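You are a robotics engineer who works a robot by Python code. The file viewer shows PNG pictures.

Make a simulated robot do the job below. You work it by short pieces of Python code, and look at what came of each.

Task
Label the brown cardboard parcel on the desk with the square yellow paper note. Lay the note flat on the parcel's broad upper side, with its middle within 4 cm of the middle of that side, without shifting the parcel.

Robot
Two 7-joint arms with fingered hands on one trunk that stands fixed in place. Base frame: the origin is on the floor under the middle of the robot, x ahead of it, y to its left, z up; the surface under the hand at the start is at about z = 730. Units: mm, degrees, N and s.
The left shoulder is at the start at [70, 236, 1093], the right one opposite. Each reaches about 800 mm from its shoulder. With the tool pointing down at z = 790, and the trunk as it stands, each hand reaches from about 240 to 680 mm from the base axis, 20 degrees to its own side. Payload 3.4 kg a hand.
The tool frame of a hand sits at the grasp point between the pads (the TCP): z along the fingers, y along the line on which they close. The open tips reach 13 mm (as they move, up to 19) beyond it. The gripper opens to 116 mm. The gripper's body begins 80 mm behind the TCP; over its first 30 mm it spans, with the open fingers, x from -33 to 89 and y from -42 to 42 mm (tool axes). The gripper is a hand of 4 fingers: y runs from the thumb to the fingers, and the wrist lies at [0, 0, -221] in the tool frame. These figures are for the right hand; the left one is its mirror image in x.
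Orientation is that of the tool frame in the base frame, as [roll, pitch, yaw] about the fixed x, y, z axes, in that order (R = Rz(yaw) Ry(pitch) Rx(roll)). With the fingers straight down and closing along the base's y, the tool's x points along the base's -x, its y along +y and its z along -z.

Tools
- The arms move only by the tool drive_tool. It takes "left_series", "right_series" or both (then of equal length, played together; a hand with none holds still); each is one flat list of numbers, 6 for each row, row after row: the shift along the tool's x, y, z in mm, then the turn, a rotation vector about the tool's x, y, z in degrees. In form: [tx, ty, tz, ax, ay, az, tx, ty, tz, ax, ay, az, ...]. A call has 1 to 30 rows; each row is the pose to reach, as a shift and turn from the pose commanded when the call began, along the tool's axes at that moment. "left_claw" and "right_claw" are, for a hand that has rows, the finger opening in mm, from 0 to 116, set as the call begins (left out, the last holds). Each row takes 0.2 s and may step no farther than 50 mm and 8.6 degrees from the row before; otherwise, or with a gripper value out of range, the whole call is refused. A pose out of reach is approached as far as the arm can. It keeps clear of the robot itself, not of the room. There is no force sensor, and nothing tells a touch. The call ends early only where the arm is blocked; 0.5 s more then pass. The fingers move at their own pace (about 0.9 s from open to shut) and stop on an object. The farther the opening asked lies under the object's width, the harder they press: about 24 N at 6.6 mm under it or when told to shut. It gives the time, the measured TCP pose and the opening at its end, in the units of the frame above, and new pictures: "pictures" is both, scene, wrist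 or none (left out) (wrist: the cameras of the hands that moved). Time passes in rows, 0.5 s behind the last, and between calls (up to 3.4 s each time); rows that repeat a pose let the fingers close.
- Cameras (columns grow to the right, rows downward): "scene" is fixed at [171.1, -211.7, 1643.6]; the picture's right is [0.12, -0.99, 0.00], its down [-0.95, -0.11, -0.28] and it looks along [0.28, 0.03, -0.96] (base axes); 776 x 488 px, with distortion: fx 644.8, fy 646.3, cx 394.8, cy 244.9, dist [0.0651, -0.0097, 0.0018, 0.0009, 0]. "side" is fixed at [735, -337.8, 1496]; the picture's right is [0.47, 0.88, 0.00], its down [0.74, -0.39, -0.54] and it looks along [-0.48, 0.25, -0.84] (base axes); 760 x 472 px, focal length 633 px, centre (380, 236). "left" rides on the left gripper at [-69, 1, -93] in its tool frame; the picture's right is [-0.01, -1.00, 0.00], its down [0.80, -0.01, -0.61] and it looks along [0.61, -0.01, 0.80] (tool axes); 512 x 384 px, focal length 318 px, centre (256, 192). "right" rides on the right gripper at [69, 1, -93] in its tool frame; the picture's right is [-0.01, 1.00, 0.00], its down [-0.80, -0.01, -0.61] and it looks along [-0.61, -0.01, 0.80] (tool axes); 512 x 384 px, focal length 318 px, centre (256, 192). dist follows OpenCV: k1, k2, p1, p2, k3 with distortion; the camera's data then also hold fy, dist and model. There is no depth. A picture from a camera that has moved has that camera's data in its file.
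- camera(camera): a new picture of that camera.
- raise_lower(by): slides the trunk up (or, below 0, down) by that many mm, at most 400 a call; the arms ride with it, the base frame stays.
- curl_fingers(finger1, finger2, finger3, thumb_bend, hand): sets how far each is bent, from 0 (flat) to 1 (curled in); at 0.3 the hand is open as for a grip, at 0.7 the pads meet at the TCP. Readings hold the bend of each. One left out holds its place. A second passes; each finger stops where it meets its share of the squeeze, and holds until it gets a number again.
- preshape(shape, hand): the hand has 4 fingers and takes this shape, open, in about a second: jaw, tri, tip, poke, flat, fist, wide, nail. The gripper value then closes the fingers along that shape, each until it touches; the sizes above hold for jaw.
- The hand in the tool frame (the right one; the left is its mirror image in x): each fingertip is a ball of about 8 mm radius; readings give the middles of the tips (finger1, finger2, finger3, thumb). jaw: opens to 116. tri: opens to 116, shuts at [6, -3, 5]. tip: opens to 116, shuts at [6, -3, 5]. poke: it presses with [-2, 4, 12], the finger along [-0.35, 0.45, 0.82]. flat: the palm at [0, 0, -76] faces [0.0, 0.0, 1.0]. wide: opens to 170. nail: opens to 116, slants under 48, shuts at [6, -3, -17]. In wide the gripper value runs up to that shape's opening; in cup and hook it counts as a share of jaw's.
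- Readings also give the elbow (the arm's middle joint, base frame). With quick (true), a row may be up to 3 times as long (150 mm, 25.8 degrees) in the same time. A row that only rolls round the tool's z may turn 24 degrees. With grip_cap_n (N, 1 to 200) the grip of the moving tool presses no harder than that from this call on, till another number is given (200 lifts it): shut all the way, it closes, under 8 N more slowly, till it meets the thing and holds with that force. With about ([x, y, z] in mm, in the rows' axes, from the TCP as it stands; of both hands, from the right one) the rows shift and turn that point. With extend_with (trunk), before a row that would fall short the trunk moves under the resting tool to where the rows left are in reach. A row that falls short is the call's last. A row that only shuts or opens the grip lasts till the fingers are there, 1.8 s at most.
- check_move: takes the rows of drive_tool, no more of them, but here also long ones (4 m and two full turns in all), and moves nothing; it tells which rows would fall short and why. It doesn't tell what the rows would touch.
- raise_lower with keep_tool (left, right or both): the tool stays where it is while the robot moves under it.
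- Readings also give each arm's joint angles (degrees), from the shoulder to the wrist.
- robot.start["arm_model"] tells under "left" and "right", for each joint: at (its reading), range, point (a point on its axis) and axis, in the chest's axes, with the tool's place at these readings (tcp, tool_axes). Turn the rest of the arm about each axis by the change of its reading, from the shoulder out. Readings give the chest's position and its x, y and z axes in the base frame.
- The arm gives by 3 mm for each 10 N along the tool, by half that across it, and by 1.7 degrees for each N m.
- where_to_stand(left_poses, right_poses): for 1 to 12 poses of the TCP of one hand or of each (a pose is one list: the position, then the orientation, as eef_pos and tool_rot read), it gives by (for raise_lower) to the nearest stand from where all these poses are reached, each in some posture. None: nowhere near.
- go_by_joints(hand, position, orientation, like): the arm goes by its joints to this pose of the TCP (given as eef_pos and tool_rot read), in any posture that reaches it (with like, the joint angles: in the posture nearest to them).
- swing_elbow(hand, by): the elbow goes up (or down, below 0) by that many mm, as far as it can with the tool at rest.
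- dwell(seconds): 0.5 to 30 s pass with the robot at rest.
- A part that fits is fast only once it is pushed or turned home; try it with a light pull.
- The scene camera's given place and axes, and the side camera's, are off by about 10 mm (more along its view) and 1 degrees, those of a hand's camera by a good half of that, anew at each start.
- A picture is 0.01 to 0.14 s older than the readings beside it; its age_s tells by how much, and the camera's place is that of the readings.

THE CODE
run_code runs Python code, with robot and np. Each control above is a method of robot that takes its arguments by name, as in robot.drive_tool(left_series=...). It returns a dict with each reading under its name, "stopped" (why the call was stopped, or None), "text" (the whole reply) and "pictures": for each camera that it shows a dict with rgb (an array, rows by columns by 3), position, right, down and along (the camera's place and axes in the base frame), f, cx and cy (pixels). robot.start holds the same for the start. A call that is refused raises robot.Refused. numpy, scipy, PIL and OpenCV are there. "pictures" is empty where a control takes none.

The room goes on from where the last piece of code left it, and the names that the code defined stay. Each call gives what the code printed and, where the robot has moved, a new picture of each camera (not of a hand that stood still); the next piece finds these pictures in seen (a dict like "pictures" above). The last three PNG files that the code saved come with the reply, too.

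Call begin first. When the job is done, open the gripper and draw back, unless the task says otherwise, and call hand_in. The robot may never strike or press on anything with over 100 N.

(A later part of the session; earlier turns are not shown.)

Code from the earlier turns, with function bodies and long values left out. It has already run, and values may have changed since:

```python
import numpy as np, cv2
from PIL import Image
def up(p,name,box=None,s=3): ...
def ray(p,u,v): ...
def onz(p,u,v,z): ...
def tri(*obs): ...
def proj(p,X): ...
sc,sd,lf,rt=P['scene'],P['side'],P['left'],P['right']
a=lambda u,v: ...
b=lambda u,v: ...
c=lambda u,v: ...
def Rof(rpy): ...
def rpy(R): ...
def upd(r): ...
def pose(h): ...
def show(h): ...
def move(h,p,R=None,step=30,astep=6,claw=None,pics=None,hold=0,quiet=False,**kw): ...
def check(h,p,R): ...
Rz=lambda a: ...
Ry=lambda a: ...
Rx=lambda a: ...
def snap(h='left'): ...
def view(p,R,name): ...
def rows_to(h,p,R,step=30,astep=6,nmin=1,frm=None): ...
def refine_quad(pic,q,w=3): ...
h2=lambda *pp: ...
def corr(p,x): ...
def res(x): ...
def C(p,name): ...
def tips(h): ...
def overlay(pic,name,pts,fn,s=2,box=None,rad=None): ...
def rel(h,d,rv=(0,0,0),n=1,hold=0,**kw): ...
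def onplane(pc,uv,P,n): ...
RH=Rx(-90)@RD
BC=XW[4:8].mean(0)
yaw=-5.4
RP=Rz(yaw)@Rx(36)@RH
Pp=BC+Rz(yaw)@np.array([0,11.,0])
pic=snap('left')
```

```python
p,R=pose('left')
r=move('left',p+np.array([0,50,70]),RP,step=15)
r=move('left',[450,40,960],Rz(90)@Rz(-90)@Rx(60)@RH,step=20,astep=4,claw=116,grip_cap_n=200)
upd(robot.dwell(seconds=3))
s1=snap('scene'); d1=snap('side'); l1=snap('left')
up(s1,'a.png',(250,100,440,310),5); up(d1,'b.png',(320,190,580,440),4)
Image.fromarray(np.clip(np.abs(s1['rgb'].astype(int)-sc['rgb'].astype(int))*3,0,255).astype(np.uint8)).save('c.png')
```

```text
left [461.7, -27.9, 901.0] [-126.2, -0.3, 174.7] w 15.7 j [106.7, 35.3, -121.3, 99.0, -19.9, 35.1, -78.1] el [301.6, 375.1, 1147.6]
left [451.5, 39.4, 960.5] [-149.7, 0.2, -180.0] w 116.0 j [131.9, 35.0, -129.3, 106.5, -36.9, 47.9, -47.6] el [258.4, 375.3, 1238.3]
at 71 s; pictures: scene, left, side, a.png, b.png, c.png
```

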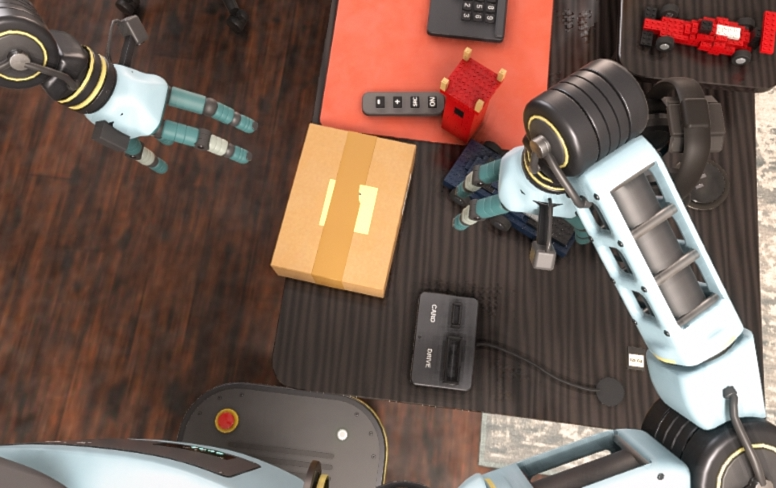

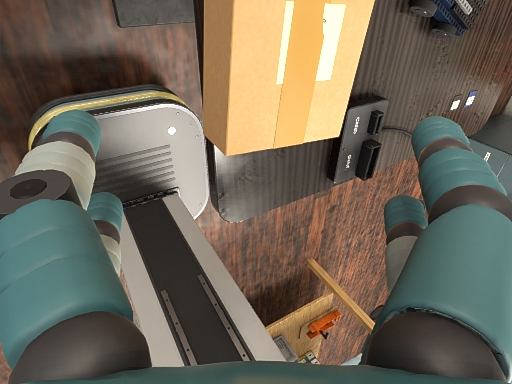

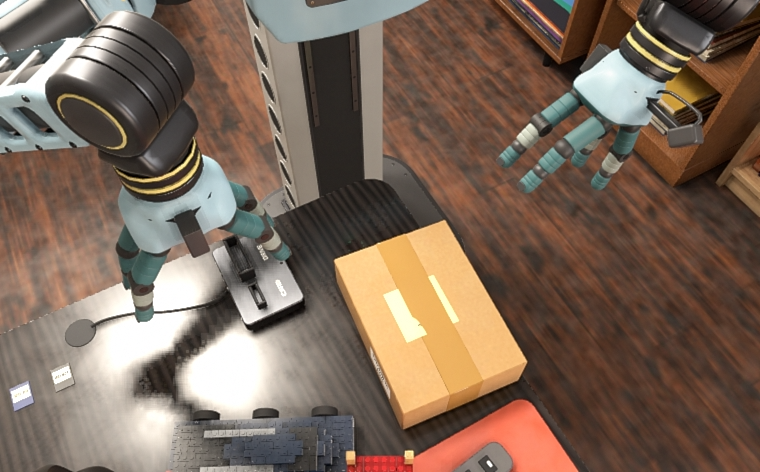

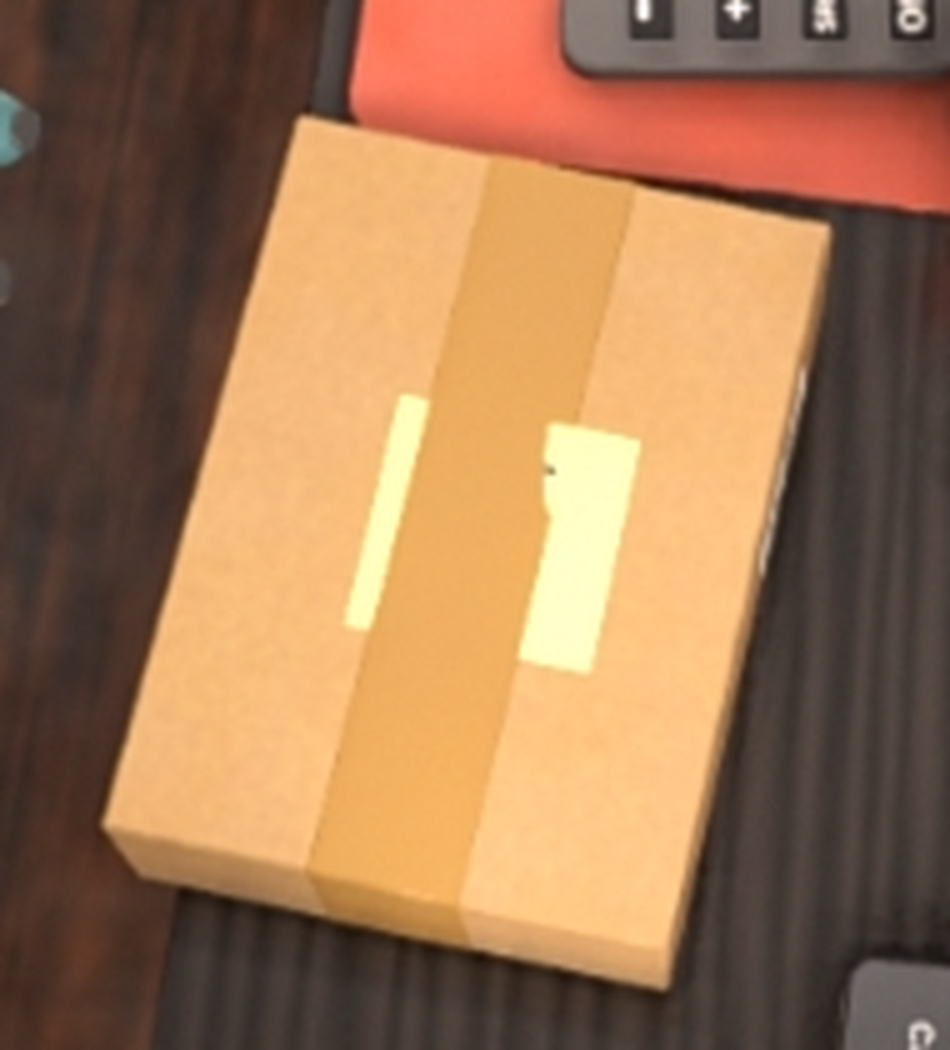

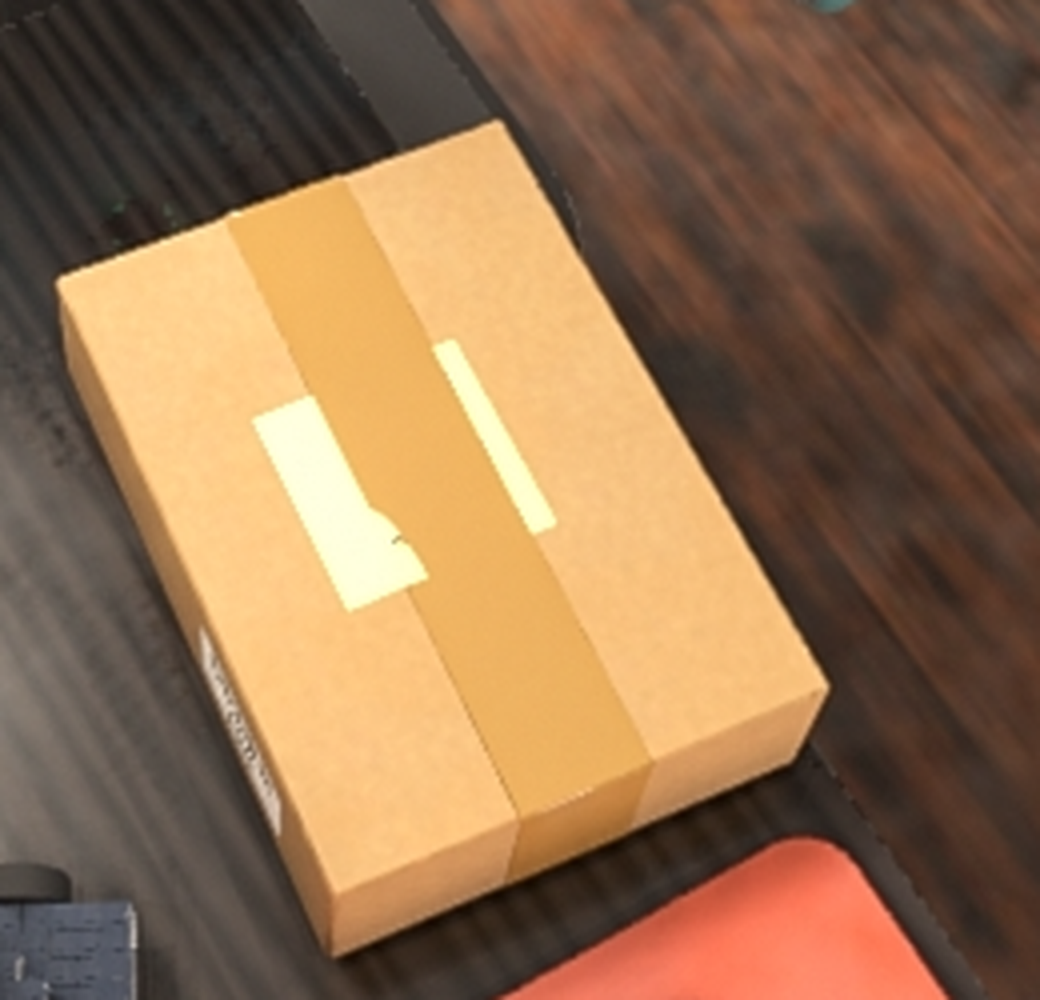

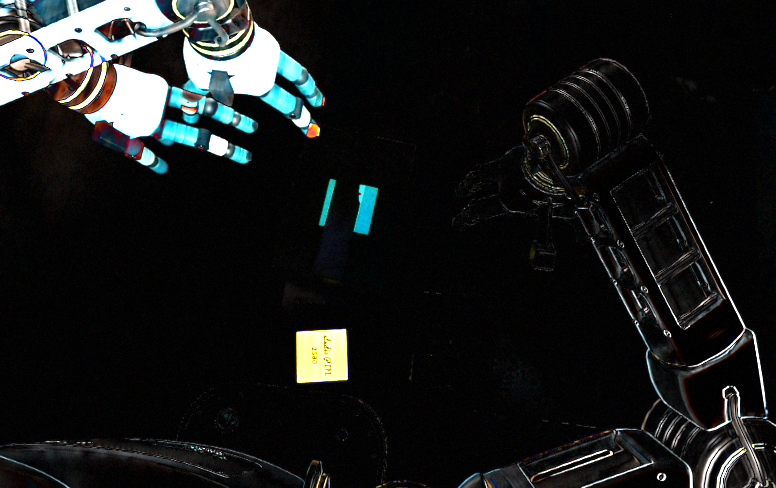

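```python
A=lambda u,v:(C(s1,'scene'),250+u/5-.5,100+v/5-.5)
B=lambda u,v:(C(d1,'side'),320+u/4-.5,190+v/4-.5)
N=[tri(A(*p),B(*q)) for p,q in [((400,393),(557,523)),((641,439),(350,611)),((590,674),(252,419)),((345,626),(453,338))]]
T=[tri(A(*p),B(*q)) for p,q in [((300,115),(829,686)),((832,226),(335,896)),((676,952),(57,280)),((102,823),(499,120))]]
for x in N+T: print(x)
n=np.array([x[0] for x in N]); t=np.array([x[0] for x in T])
print('offset',n.mean(0)-t.mean(0),'sides',[round(float(np.linalg.norm(n[i]-n[i-1])),1) for i in range(4)],'parcel shift',t.mean(0)-BC)
```

```text
(array([494.5, -92.4, 791.9]), [0.7, 0.7])
(array([ 489.3, -162.7,  792. ]), [0.4, 0.4])
(array([ 418.3, -157.2,  790.7]), [0.3, 0.3])
(array([423.6, -86.9, 791. ]), [0.4, 0.4])
(array([577.1, -50.4, 792.1]), [0.5, 0.5])
(array([ 561.7, -209.4,  792.5]), [0.1, 0.1])
(array([ 343. , -189.7,  789.4]), [1.1, 1.1])
(array([359. , -29.4, 790.7]), [0.7, 0.7])
offset [-3.78 -5.07  0.23] sides [71.1, 70.5, 71.2, 70.5] parcel shift [-0.48 -0.51  2.2 ]
at 71 s; pictures: none, as the robot has not moved
```

Request:
hand_in()

```text
Handed in.
```

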